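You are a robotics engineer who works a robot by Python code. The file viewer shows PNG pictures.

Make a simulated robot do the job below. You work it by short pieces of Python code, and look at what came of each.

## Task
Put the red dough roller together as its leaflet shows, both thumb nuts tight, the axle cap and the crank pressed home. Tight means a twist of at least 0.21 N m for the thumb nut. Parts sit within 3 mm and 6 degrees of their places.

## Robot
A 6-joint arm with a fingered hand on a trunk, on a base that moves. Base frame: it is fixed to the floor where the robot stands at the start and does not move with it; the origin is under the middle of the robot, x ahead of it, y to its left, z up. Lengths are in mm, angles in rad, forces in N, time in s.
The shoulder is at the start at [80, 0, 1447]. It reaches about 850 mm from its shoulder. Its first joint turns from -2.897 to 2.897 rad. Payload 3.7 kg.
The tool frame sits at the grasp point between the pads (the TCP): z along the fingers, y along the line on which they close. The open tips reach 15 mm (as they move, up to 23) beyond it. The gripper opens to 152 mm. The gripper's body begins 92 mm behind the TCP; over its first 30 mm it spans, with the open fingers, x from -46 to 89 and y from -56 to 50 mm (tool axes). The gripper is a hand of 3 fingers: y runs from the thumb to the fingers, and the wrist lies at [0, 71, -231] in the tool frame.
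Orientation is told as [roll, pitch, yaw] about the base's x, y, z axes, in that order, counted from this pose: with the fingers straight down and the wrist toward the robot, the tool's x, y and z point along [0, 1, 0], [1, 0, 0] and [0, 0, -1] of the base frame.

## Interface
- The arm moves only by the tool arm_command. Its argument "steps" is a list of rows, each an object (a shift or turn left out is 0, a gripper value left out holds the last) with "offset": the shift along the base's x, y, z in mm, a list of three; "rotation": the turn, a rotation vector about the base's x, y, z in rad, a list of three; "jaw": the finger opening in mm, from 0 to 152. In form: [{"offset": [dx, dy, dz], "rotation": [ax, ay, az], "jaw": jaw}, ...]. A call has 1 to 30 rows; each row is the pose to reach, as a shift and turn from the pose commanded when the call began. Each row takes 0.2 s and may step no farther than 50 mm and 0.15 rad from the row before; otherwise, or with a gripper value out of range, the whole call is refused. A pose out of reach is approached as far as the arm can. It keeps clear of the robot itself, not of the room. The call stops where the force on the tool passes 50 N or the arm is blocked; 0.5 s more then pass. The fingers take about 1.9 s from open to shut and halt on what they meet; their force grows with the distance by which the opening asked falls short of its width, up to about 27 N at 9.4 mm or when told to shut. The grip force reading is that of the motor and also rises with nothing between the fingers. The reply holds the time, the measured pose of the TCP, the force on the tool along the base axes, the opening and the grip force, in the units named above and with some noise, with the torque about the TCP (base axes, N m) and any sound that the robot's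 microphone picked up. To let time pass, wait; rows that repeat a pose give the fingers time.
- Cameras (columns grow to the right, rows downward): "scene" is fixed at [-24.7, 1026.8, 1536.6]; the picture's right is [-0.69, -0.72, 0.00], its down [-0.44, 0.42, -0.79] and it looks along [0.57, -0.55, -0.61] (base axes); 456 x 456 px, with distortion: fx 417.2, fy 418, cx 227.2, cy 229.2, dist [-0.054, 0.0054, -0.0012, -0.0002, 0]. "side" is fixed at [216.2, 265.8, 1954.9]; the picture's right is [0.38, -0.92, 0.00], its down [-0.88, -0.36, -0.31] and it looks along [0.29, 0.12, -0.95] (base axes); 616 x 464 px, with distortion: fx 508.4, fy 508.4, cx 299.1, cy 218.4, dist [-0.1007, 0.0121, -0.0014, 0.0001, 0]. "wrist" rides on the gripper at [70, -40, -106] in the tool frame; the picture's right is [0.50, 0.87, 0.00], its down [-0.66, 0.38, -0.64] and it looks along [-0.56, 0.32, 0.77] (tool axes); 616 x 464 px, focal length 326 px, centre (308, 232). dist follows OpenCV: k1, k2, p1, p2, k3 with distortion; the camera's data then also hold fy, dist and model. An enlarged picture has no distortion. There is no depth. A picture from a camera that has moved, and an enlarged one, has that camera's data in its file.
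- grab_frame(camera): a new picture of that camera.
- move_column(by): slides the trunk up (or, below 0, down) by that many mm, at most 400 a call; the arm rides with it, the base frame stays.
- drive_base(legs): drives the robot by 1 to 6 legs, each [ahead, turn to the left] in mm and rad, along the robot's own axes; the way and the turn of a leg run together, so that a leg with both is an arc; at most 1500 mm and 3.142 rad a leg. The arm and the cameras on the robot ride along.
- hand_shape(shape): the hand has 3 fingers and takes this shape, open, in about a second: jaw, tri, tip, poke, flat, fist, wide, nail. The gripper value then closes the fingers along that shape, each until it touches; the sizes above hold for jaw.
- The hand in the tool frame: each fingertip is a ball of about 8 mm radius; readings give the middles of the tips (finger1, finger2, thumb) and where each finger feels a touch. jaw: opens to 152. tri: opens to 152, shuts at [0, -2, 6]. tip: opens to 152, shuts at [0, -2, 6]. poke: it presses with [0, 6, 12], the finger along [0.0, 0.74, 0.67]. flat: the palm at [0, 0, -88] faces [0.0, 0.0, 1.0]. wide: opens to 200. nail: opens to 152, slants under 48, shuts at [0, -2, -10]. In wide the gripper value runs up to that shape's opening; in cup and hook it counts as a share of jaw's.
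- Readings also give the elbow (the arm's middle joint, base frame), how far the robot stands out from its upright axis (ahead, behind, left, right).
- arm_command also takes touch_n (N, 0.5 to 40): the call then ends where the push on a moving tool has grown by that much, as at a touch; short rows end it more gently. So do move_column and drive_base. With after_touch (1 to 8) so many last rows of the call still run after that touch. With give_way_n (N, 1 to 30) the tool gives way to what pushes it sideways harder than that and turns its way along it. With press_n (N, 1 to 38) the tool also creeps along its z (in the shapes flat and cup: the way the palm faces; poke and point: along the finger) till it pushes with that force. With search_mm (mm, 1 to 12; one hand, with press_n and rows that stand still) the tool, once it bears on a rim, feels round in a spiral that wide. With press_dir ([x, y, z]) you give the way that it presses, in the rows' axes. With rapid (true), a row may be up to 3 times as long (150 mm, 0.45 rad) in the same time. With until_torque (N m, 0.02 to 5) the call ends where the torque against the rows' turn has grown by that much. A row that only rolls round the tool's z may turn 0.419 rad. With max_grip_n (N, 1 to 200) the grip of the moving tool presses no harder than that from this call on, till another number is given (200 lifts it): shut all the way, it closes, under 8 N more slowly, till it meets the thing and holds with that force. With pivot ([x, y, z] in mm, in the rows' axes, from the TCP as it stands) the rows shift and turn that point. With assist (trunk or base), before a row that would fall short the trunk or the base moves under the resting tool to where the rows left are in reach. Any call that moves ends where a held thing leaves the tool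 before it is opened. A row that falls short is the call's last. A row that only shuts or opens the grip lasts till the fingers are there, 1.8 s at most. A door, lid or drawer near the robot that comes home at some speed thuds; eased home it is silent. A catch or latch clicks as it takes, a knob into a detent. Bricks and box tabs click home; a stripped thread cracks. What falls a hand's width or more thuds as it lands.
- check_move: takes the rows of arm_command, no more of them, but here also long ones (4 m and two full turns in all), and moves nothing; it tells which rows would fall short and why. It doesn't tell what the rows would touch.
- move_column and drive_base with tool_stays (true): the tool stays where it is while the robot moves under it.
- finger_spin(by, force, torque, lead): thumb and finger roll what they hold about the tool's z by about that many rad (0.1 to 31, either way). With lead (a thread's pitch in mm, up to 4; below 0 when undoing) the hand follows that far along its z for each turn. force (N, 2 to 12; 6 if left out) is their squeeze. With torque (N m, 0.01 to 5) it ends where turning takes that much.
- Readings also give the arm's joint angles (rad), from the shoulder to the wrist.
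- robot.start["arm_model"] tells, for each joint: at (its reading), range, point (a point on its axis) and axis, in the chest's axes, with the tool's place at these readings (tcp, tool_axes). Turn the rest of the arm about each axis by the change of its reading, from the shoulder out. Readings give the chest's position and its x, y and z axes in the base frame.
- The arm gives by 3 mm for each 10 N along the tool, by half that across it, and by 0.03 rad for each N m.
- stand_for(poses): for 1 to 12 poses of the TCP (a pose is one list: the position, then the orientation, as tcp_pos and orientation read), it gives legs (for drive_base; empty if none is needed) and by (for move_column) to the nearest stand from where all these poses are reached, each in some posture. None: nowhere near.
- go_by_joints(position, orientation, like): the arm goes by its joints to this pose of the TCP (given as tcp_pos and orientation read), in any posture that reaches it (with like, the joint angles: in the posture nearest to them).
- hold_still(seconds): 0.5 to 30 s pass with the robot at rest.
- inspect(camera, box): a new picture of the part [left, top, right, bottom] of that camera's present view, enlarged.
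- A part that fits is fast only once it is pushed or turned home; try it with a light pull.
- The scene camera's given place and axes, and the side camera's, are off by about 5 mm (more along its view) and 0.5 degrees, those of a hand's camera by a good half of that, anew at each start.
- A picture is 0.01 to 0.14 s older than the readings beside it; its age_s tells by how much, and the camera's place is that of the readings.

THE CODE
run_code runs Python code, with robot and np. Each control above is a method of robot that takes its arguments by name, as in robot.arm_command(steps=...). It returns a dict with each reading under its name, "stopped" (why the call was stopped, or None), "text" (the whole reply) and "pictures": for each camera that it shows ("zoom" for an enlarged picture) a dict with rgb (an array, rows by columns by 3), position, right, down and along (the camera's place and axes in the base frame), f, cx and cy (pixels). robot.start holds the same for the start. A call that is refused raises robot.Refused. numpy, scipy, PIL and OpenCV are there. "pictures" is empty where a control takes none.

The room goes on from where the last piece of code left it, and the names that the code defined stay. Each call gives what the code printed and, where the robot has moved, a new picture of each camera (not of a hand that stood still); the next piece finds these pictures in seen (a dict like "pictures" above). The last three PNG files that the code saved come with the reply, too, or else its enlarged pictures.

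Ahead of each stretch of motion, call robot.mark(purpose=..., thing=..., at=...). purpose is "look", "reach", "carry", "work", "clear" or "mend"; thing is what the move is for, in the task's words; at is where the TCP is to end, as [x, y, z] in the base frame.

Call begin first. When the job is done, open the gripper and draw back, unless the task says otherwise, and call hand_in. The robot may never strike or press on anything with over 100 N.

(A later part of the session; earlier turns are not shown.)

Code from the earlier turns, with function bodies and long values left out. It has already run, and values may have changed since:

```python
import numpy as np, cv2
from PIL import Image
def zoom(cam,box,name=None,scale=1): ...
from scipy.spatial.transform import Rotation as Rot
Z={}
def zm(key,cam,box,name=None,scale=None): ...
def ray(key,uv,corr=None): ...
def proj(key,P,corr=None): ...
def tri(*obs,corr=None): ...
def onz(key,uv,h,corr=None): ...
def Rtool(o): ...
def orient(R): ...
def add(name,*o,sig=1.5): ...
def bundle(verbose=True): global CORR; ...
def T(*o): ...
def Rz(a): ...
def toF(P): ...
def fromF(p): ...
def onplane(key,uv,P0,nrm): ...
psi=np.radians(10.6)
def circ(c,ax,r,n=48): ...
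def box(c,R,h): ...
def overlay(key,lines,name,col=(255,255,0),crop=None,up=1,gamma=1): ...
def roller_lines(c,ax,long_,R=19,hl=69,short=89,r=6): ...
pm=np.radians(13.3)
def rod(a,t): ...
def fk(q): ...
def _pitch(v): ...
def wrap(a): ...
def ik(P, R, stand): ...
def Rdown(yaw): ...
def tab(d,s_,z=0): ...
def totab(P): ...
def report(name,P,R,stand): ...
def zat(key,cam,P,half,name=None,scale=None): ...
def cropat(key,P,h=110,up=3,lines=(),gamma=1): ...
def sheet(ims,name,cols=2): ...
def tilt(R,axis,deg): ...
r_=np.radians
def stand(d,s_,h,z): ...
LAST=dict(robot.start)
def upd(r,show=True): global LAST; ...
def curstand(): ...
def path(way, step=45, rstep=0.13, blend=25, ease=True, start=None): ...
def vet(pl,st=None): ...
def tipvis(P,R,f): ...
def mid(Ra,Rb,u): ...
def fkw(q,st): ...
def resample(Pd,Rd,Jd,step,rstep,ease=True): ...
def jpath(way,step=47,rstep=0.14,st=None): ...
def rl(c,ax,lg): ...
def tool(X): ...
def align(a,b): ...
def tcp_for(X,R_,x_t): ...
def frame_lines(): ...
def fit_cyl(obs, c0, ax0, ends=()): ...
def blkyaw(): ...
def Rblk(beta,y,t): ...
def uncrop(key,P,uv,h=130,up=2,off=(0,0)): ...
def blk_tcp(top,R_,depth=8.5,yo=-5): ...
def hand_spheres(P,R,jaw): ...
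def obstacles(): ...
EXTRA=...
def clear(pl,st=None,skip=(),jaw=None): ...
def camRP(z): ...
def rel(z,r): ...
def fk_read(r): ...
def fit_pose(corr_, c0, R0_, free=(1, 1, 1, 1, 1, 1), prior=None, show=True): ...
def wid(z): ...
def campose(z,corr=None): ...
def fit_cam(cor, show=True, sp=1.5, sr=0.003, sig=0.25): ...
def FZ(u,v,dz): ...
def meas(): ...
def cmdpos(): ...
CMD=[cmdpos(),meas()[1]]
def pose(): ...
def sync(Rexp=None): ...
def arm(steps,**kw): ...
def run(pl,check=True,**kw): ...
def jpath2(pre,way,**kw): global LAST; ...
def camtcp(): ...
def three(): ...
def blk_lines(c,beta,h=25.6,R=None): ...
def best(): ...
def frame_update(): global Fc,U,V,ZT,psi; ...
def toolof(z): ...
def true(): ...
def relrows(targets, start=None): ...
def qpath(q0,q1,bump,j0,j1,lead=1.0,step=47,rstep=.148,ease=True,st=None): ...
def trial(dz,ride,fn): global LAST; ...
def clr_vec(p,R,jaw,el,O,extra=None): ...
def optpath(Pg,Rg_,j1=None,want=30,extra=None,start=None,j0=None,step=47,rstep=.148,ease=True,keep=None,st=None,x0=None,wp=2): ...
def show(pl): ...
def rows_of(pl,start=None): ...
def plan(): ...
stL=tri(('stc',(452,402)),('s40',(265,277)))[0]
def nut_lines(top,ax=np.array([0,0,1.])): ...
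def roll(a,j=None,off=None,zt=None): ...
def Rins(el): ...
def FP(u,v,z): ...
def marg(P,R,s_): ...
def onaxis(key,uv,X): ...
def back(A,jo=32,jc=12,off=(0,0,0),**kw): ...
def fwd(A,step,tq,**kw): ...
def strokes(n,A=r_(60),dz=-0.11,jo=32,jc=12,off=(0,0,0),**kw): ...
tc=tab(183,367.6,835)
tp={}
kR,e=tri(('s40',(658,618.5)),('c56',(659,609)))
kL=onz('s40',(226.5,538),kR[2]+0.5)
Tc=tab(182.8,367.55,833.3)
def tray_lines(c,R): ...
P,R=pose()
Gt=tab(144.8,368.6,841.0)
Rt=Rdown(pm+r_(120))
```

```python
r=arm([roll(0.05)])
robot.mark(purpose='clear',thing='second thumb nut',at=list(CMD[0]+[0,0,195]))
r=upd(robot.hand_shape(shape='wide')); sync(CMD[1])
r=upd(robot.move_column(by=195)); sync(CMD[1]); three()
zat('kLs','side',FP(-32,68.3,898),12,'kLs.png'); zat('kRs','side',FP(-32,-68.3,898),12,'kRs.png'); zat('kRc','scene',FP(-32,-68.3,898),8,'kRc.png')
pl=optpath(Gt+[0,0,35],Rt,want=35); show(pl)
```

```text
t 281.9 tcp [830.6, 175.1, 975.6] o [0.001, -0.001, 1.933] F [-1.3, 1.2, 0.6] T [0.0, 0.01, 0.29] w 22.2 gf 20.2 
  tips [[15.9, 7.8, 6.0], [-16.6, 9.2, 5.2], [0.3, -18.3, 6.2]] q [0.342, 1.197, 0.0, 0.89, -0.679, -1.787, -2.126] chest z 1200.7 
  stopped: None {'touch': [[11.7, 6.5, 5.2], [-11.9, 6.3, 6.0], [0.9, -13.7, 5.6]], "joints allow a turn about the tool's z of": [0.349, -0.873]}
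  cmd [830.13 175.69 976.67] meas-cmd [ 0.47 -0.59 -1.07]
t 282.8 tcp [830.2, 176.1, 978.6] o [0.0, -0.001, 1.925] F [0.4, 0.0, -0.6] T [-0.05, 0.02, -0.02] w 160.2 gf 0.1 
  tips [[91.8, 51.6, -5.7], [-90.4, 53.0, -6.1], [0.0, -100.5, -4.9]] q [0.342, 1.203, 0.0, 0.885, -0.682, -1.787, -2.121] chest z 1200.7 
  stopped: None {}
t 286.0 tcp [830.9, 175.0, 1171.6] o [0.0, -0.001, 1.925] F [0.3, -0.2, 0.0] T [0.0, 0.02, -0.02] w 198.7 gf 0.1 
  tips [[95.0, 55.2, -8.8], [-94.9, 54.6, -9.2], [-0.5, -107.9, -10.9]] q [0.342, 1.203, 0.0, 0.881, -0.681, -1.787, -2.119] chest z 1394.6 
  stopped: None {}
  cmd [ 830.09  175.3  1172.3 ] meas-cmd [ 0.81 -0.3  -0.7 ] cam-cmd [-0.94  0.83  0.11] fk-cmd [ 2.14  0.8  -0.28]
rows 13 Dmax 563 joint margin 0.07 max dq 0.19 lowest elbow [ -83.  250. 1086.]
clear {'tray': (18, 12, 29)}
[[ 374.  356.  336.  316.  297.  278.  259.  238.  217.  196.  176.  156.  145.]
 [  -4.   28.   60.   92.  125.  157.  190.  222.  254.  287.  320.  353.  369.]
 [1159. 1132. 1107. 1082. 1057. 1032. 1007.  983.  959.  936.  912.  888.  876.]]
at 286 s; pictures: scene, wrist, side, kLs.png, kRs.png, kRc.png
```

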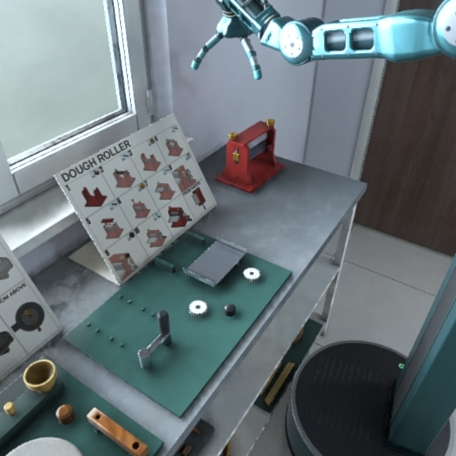

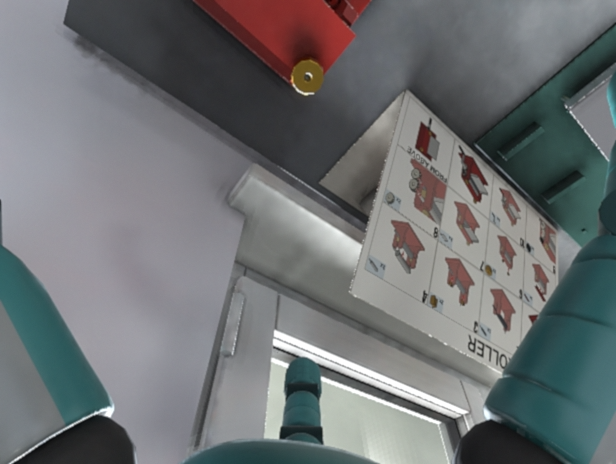

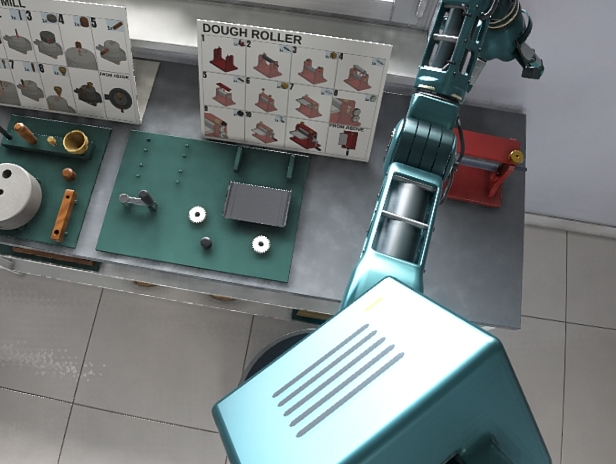

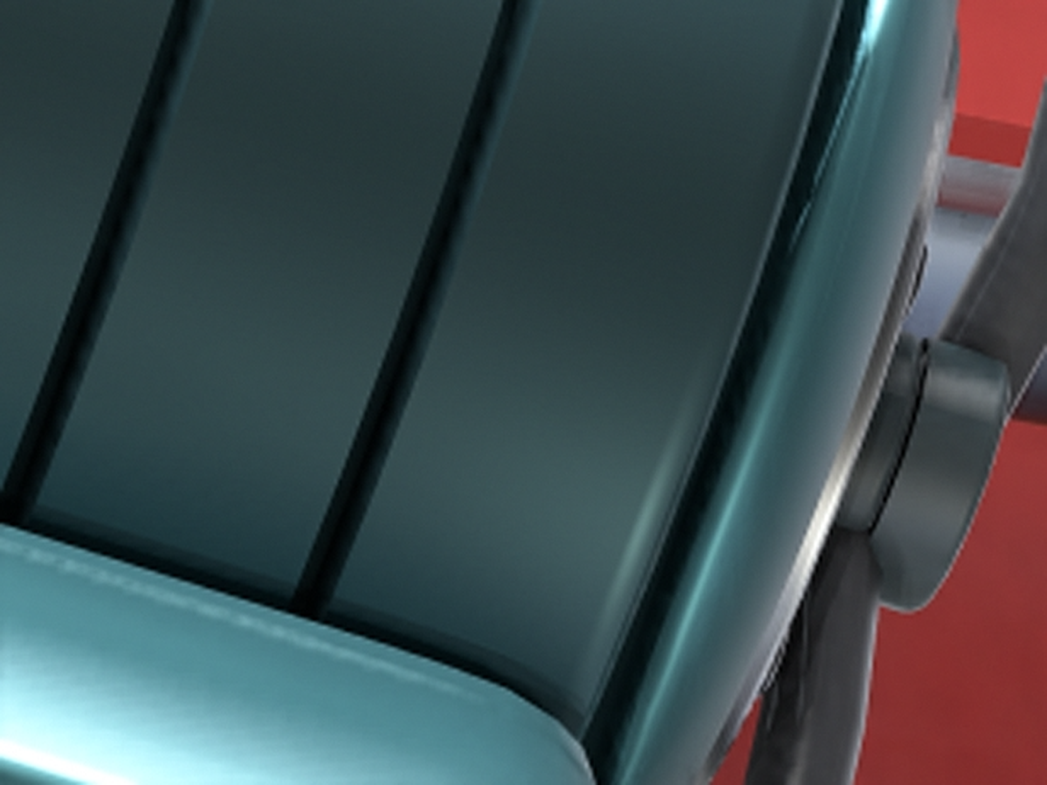

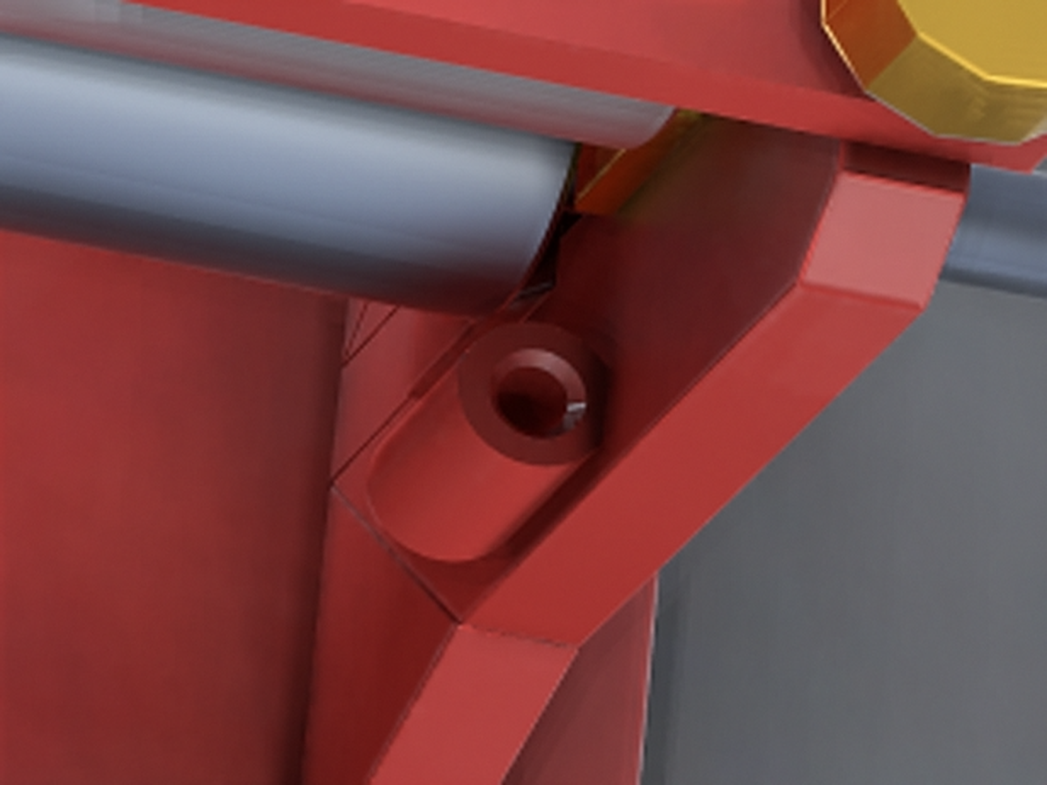

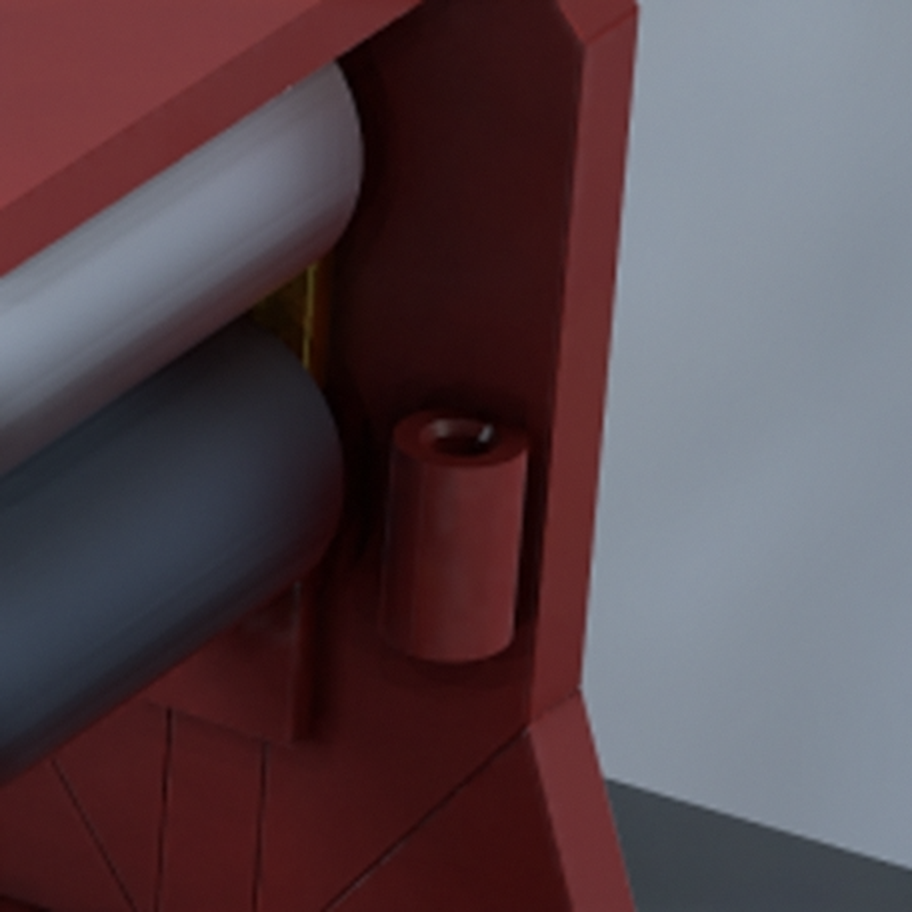

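```python
kR,e=tri(('kRs',(539,392)),('kRc',(457,436))); print(kR,toF(kR),e)
P,R=best()
zat('hw','scene',P+[0,0,40],48,None)
L=[]
for az in (30,150,-90):
    e_=np.array([np.cos(r_(az)),np.sin(r_(az)),0])
    L+=[[P+R@(e_*rr+[0,0,zz])] for rr,zz in ((109,-9.5),(38,-90))]
    L+=[[P+R@(e_*rr+[0,0,zz]) for rr,zz in ((109,-9.5),(38,-90))]]
overlay('hw',L,'hw.png')
```

```text
[806.21  18.63 897.35] [-31.18 -69.36 897.35] [0.46, 0.46]
at 286 s; pictures: hw.png
```

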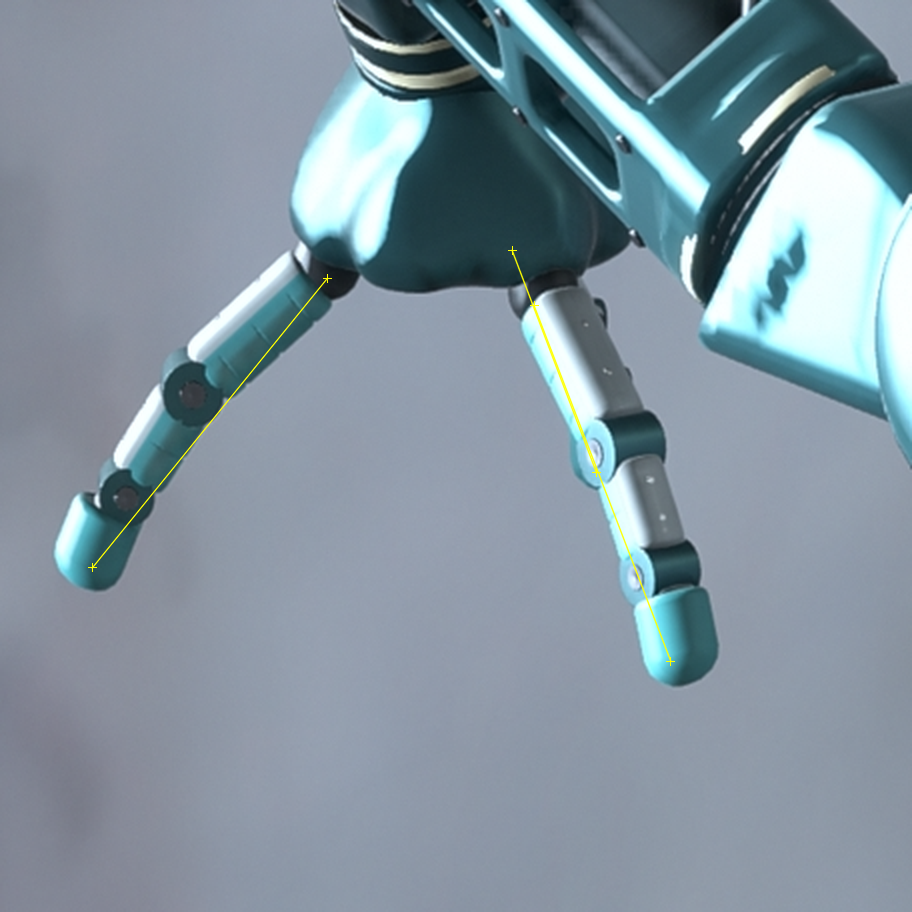

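```python
robot.mark(purpose='reach',thing='tray',at=list(Gt))
pl=pl+[(Gt+[0,0,18],Rt,None)]
pl[-2]=(pl[-2][0]+[2,-4,2],pl[-2][1],None)
r=run(pl); three()
zat('c66','scene',tc+[0,0,20],55,'c66.png'); zat('w66','wrist',tc,300,'w66.png')
overlay('w66',tray_lines(Tc,Rz(pm)),'w66.png')
```

```text
t 289.2 tcp [510.2, 501.3, 861.1] o [0.002, -0.001, 2.322] F [-0.1, -0.8, 0.0] T [0.04, 0.04, 0.05] w 198.7 gf 0.0 
  tips [[95.0, 55.2, -8.8], [-94.7, 55.2, -9.2], [-0.5, -107.9, -10.9]] q [-0.578, 0.354, 0.0, 1.367, -0.705, -1.834, -1.494] chest z 1394.6 
  stopped: None {"joints allow a turn about the tool's z of": [0.349, -1.396]}
  cmd [510.77 499.27 858.97] meas-cmd [-0.57  2.03  2.13]
  cmd [510.77 499.27 858.97] meas-cmd [-0.57  2.03  2.13] cam-cmd [-3.22  0.49  1.51] fk-cmd [0.57 1.17 1.54]
at 289 s; pictures: scene, wrist, side, c66.png, w66.png
```

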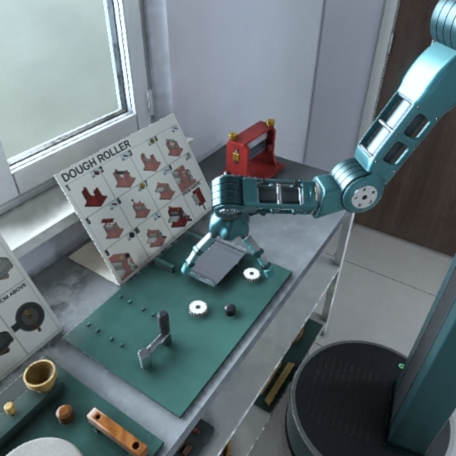

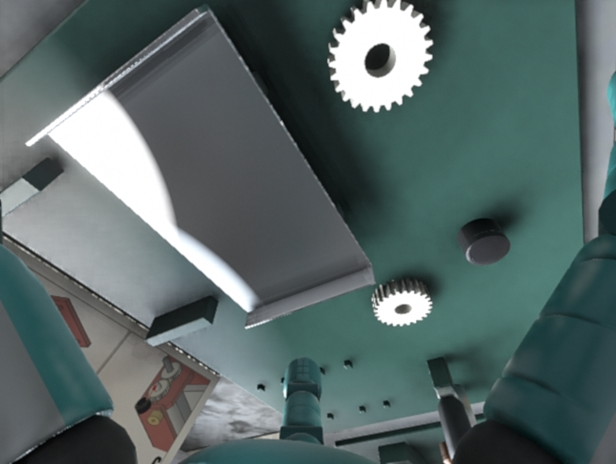

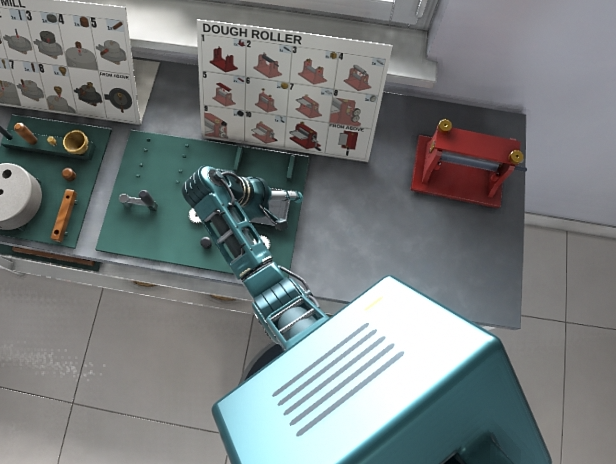

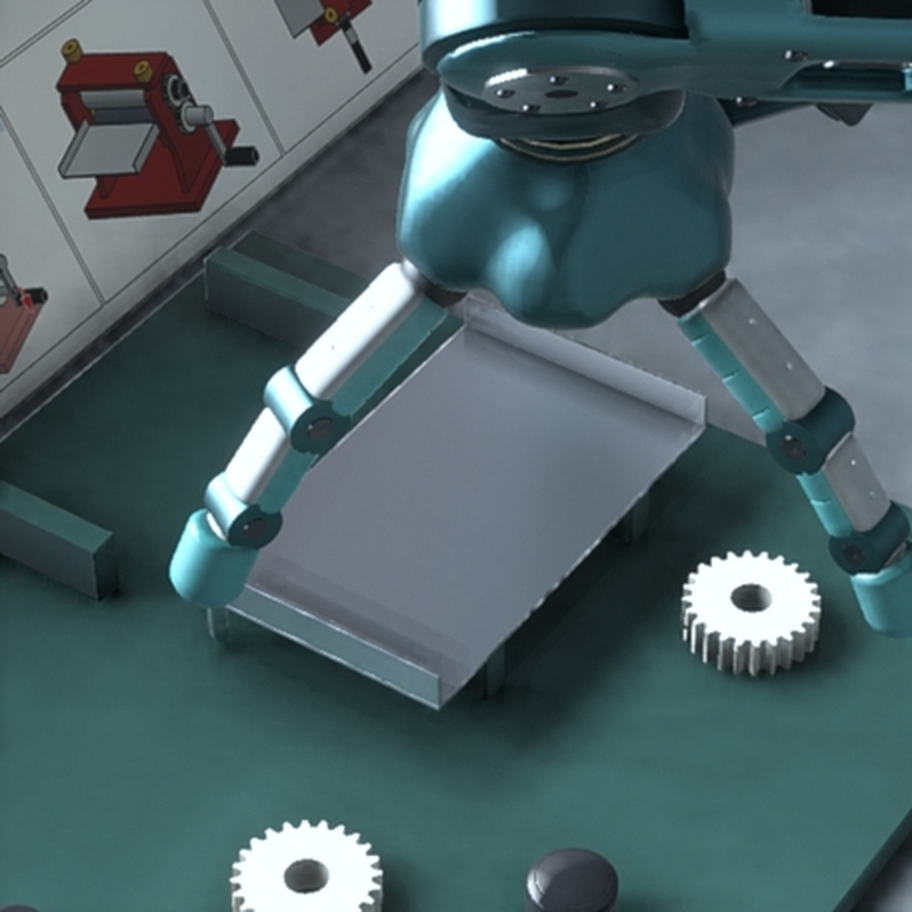

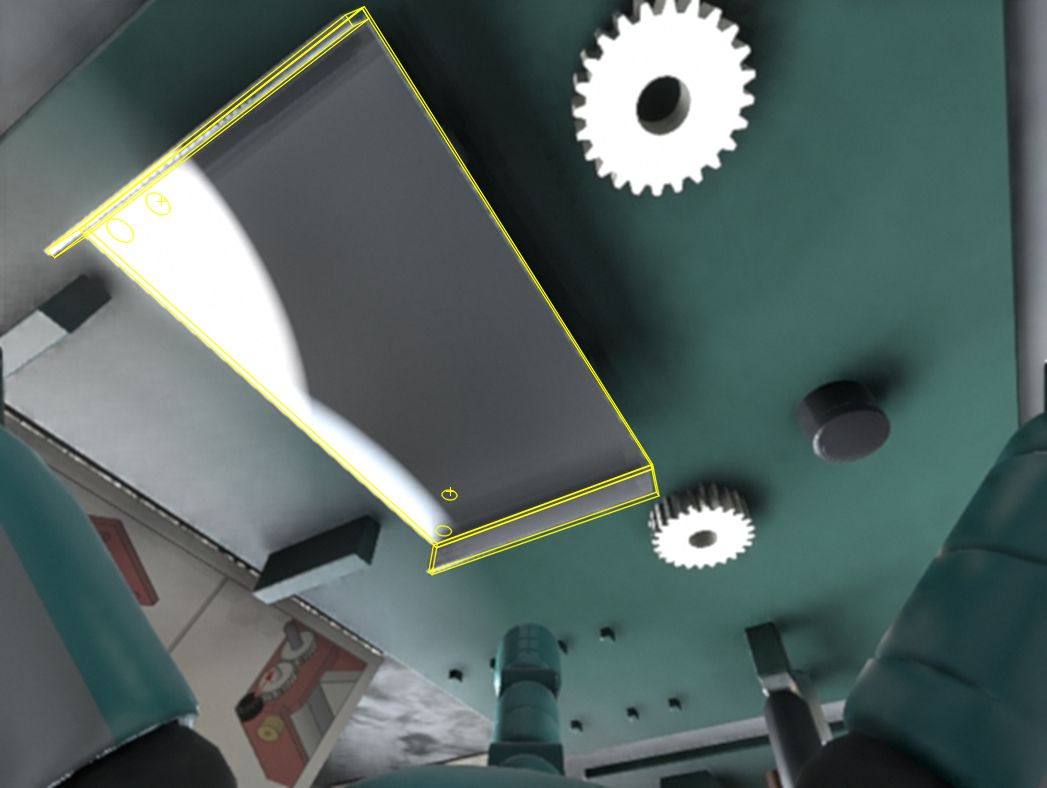

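```python
Pb=0.5*camtcp()+0.25*(meas()[0]+fk_read(LAST)[0]); P,R=pose()
d=Gt-Pb; print(d,totab(Pb))
pl=[(P+d*0.6,Rt,196),(P+d,Rt,188)]+[(P+d,Rt,j) for j in (176,162,146,130)]
r=run(pl,max_grip_n=10); three()
zat('c67','scene',tc+[0,0,10],55,'c67.png'); zat('w67','wrist',tc,300,'w67.png')
overlay('c67',tray_lines(Tc,Rz(pm)),'c67.png')
```

```text
[  1.44  -0.86 -19.64] [143.6  369.77 860.64]
t 292.2 tcp [511.8, 498.9, 841.5] o [-0.004, 0.005, 2.322] F [0.9, -2.1, 3.8] T [-0.02, -0.14, -0.04] w 154.9 gf 9.7 
  tips [[59.9, 34.0, 10.3], [-78.9, 47.1, 2.0], [0.4, -92.7, 1.5]] q [-0.578, 0.356, 0.0, 1.288, -0.702, -1.773, -1.438] chest z 1394.7 
  stopped: None {'mean force': [0.78, -0.14, 1.22], 'touch': [None, [-75.2, 39.7, -2.5], [-3.5, -87.3, -2.6]], "joints allow a turn about the tool's z of": [0.524, -1.396]}
  cmd [512.8  498.47 839.22] meas-cmd [-1.    0.43  2.28]
  cmd [512.8  498.47 839.22] meas-cmd [-1.    0.43  2.28] cam-cmd [-3.03  1.19  2.2 ] fk-cmd [0.74 1.21 2.31]
at 292 s; pictures: scene, wrist, side, w67.png, c67.png
```

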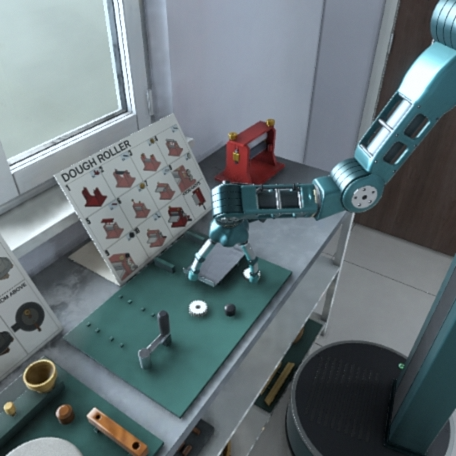

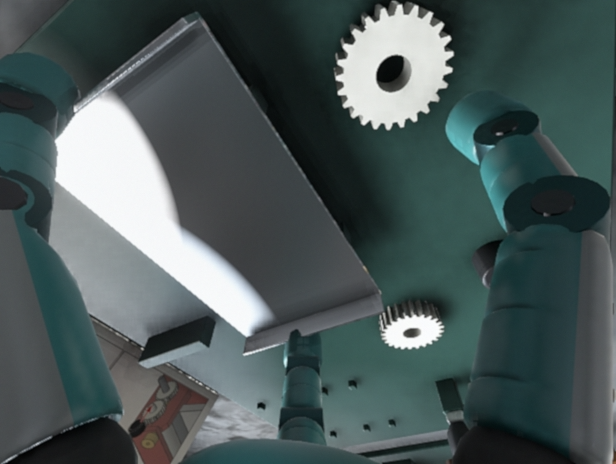

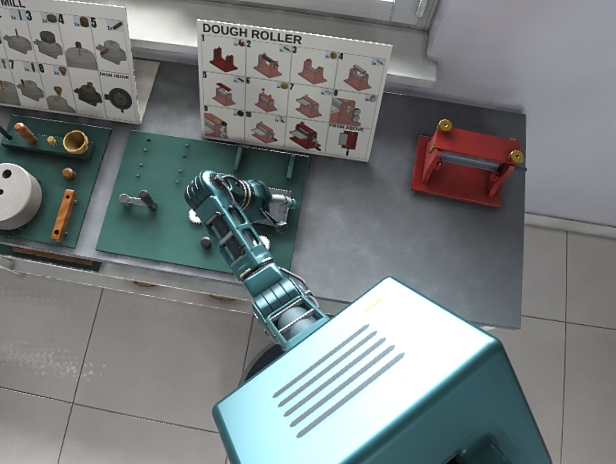

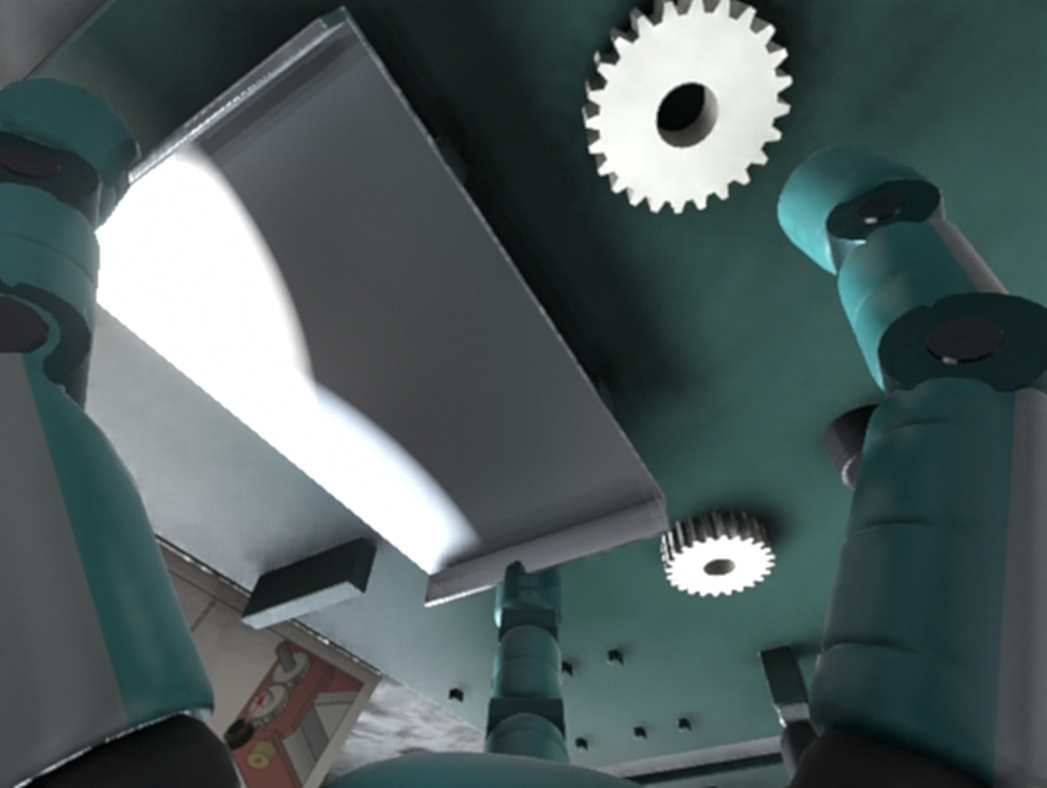

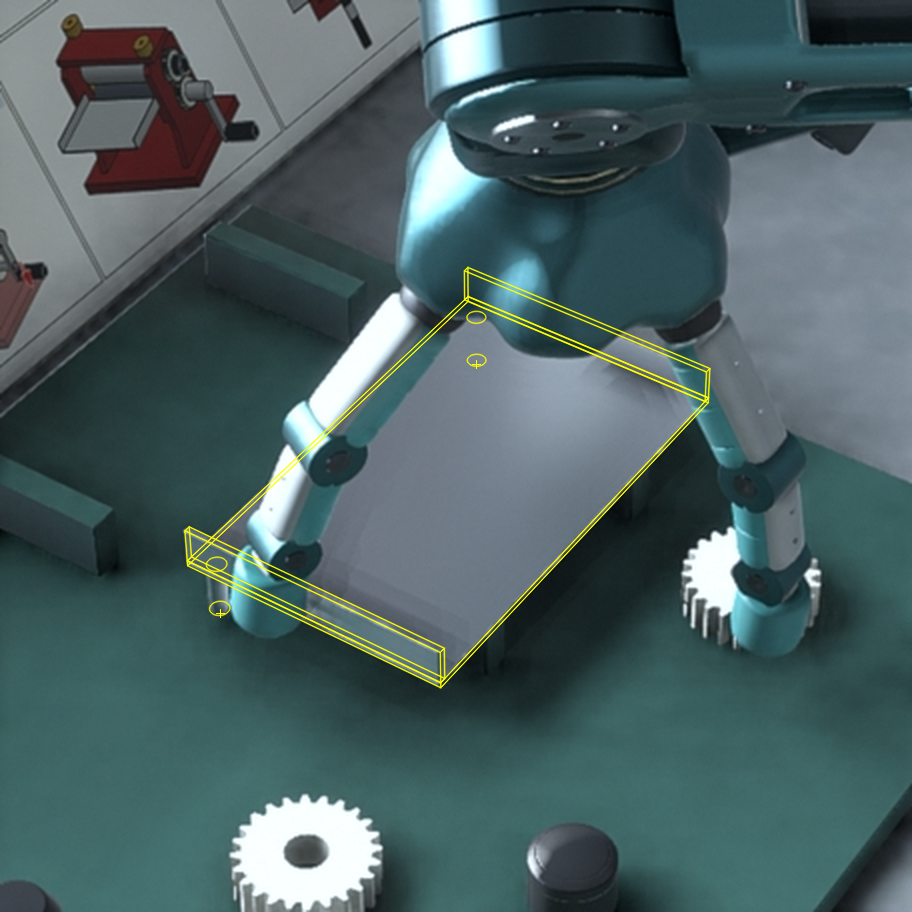

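```python
P,R=pose()
robot.mark(purpose='carry',thing='tray',at=list(FP(-108,0,906)))
pl=[(P+[0,0,z],R,j) for z,j in ((4,None),(11,118),(18,102),(24,86),(28,70),(30,54),(31,38),(31.5,22),(32,6),(32,0))]
r=run(pl); three()
zat('c68','scene',tc+[0,0,35],55,'c68.png'); zat('w68','wrist',tc+[0,0,32],300,'w68.png')
overlay('c68',tray_lines(Tc+[0,0,32],Rz(pm)),'c68.png');overlay('w68',tray_lines(Tc+[0,0,32],Rz(pm)),'w68.png')
```

```text
t 294.6 tcp [511.4, 498.0, 872.3] o [0.001, 0.0, 2.323] F [-0.4, 0.8, -2.1] T [-0.02, 0.03, 0.02] w 153.0 gf 9.7 
  tips [[59.9, 34.0, 10.3], [-78.9, 47.1, 2.0], [-0.3, -91.9, 2.2]] q [-0.574, 0.354, 0.0, 1.408, -0.714, -1.862, -1.524] chest z 1394.6 
  stopped: None {'touch': [None, [-75.3, 41.1, -2.4], [-3.8, -86.4, -1.3]], "joints allow a turn about the tool's z of": [0.175, -1.396]}
  cmd [512.65 498.37 871.51] meas-cmd [-1.25 -0.37  0.79]
  cmd [512.65 498.37 871.51] meas-cmd [-1.25 -0.37  0.79] cam-cmd [-3.49  0.76  1.89] fk-cmd [ 0.11  0.74 -0.01]
at 295 s; pictures: scene, wrist, side, c68.png, w68.png
```

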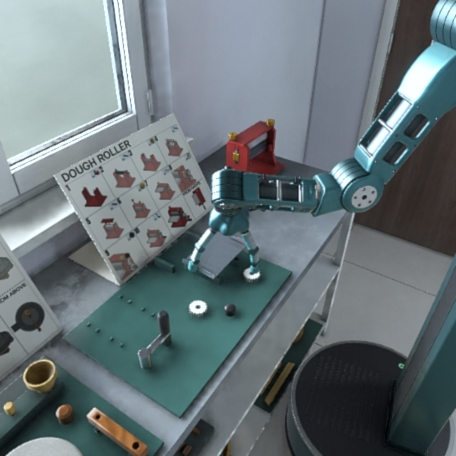

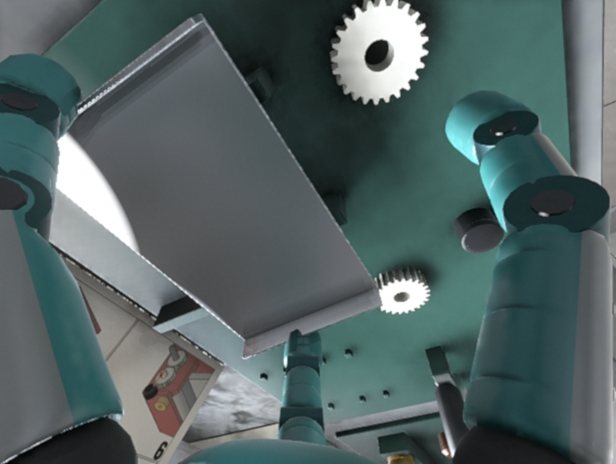

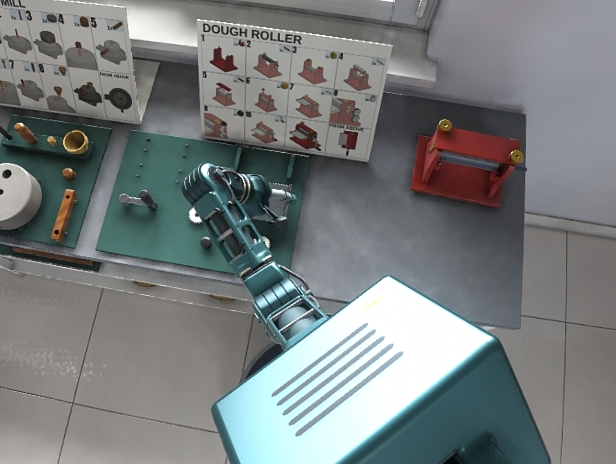

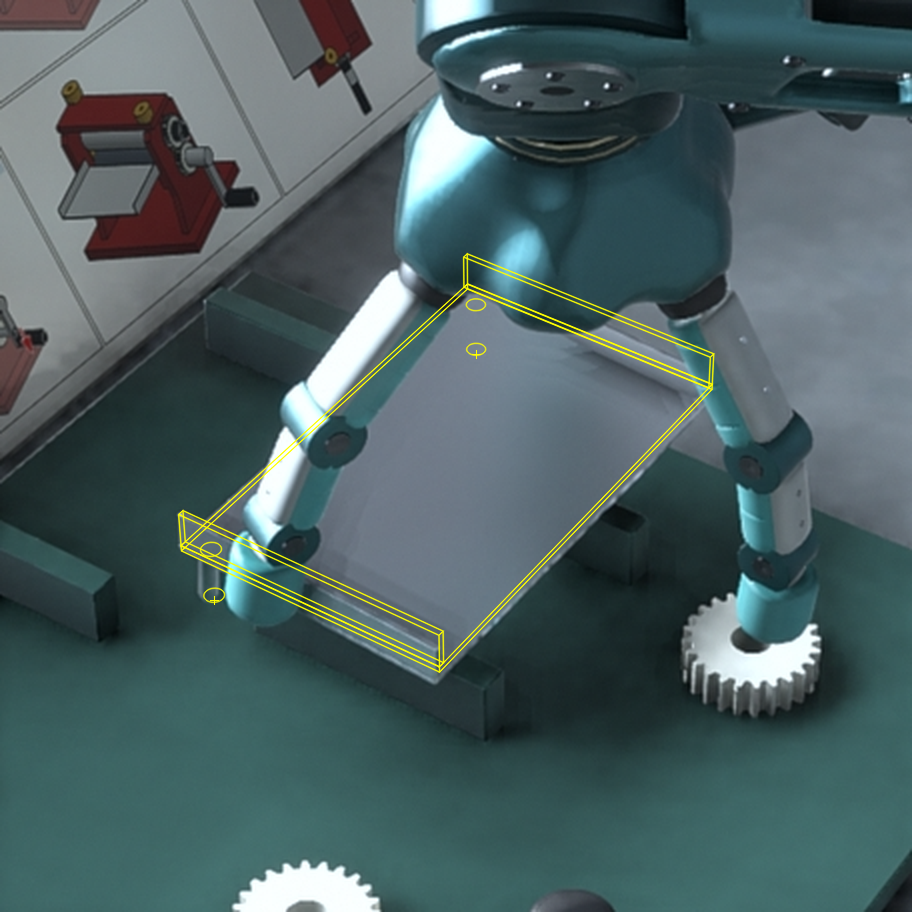

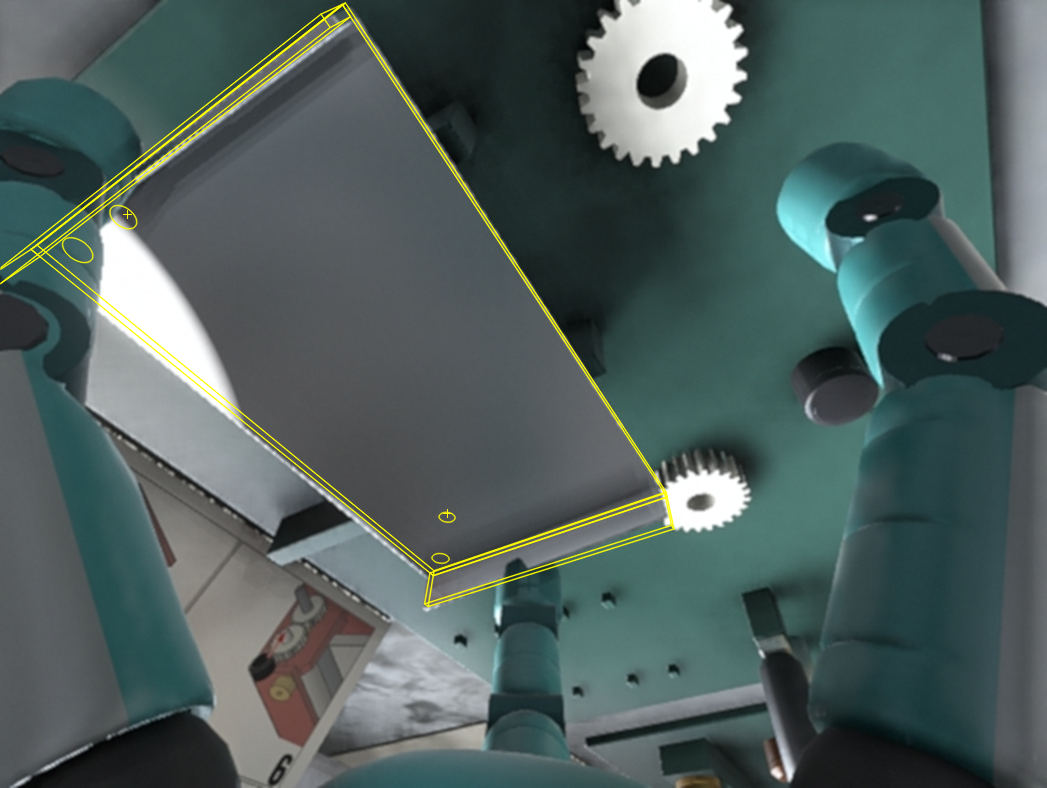

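```python
zat('c69','scene',tc+[0,0,35],50,'c69.png'); zat('s69','side',tc+[0,0,35],60,'s69.png'); zm('w69','wrist',[0,0,616,464],'w69.png')
```

```text
at 295 s; pictures: c69.png, s69.png, w69.png
```

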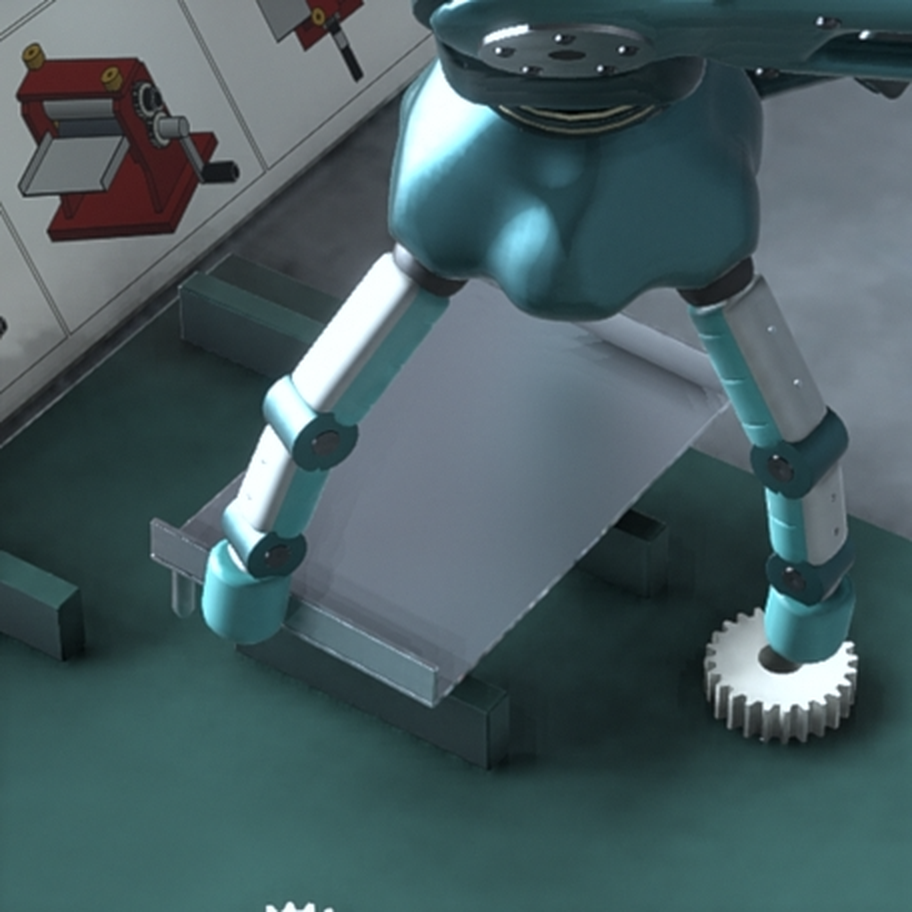

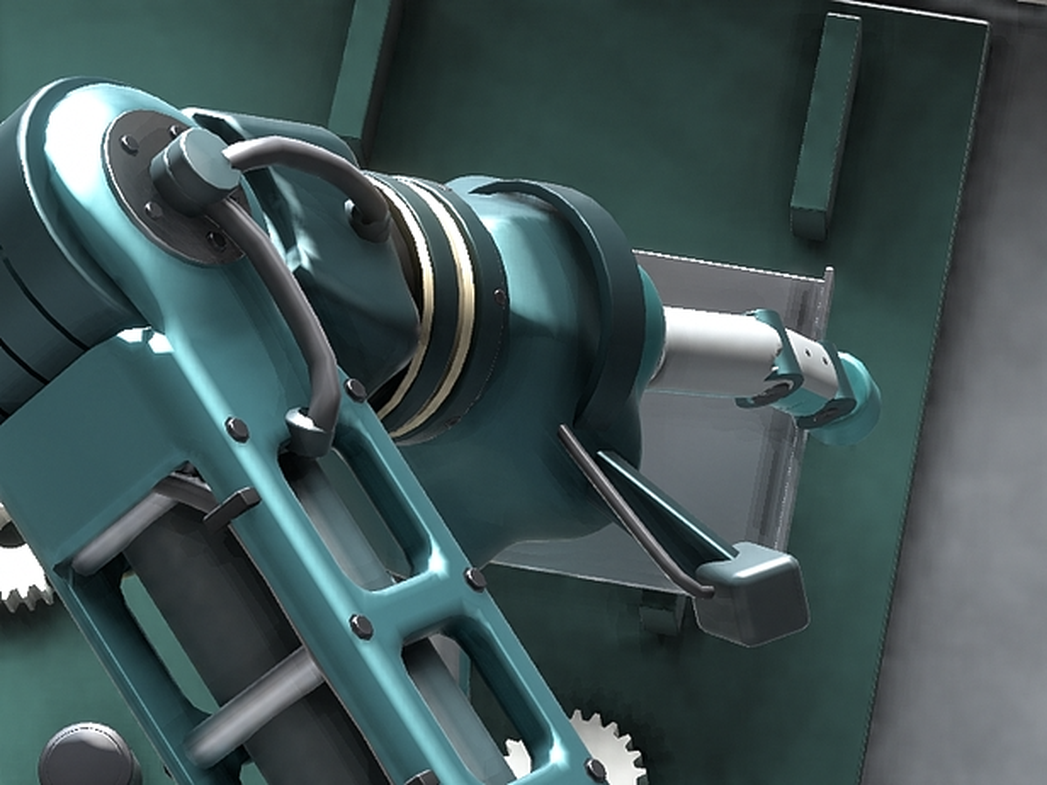

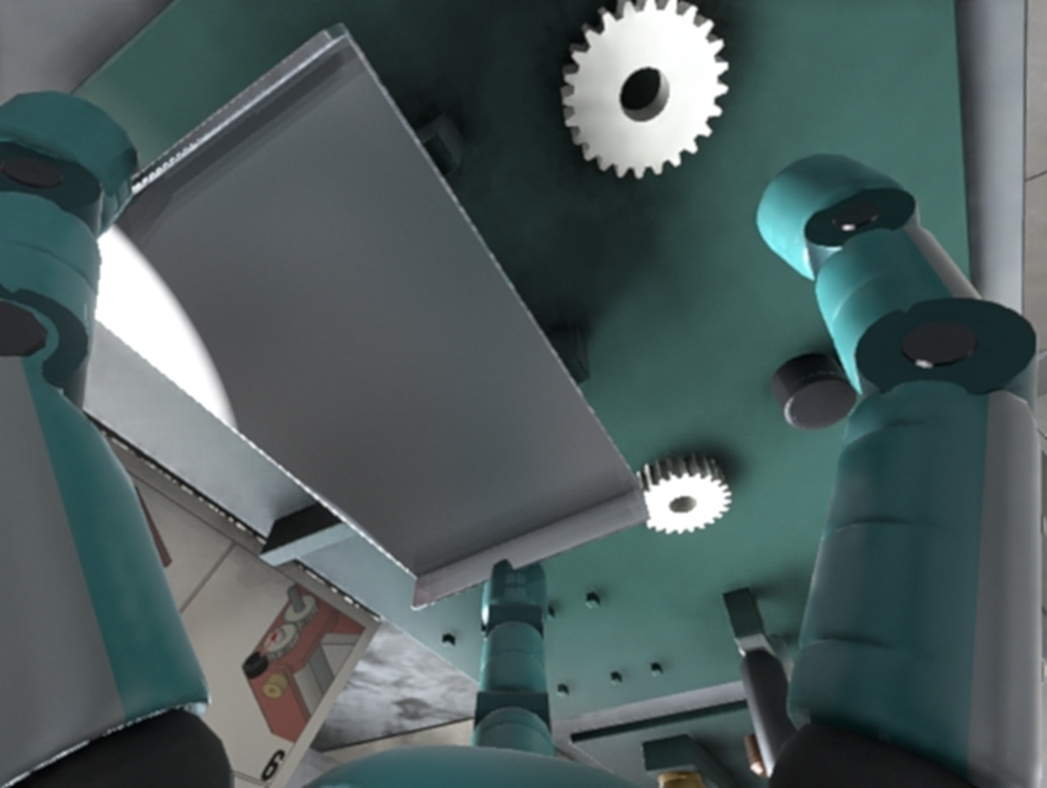

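```python
cor=[('c69',(151,524),(45,73.5,14)),('c69',(152,559),(45,73.5,0)),('c69',(435,671),(-45,73.5,14)),('c69',(434,707),(-45,73.5,0)),('c69',(184,612),(38.5,68.3,-20)),('s69',(829,268),(45,-72.5,14)),
('w69',(414,607),(45,72.5,14)),('w69',(647,517),(-45,72.5,14)),('w69',(326,30),(-45,-72.5,14))]
c,Rr_=fit_pose(cor,Tc+[0,0,30],Rz(pm)); print(totab(c),Rot.from_matrix(Rz(-pm)@Rr_).as_euler('xyz',degrees=True))
P,R=pose()
r=run([(P+[0,0,2],R,0),(P+[0,0,4],R,0),(P+[0,0,5],R,0)],max_grip_n=22); three()
zm('w70','wrist',[0,0,616,464],'w70.png'); zat('c70','scene',tc+[0,0,35],50,'c70.png')
```

```text
res mm [0.97 0.33 0.57 0.3  0.28 0.87 0.96 1.4  0.59]
[183.4  367.66 862.69] [ 0.03 -3.16 -0.33]
t 295.7 tcp [511.6, 499.0, 876.3] o [0.001, 0.0, 2.323] F [-0.1, -0.4, -1.9] T [0.0, 0.08, 0.0] w 119.7 gf 21.9 
  tips [[38.2, 22.8, 10.4], [-78.9, 47.1, 2.0], [-0.3, -90.2, 1.8]] q [-0.574, 0.358, 0.0, 1.424, -0.717, -1.876, -1.536] chest z 1394.6 
  stopped: None {'touch': [None, [-75.5, 40.7, -1.7], [-2.1, -86.0, 0.3]], "joints allow a turn about the tool's z of": [0.175, -1.396]}
  cmd [513.   498.14 876.08] meas-cmd [-1.4   0.86  0.22]
  cmd [513.   498.14 876.08] meas-cmd [-1.4   0.86  0.22] cam-cmd [-3.26  0.18  1.8 ] fk-cmd [0.33 2.06 1.23]
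at 296 s; pictures: scene, wrist, side, w70.png, c70.png
```

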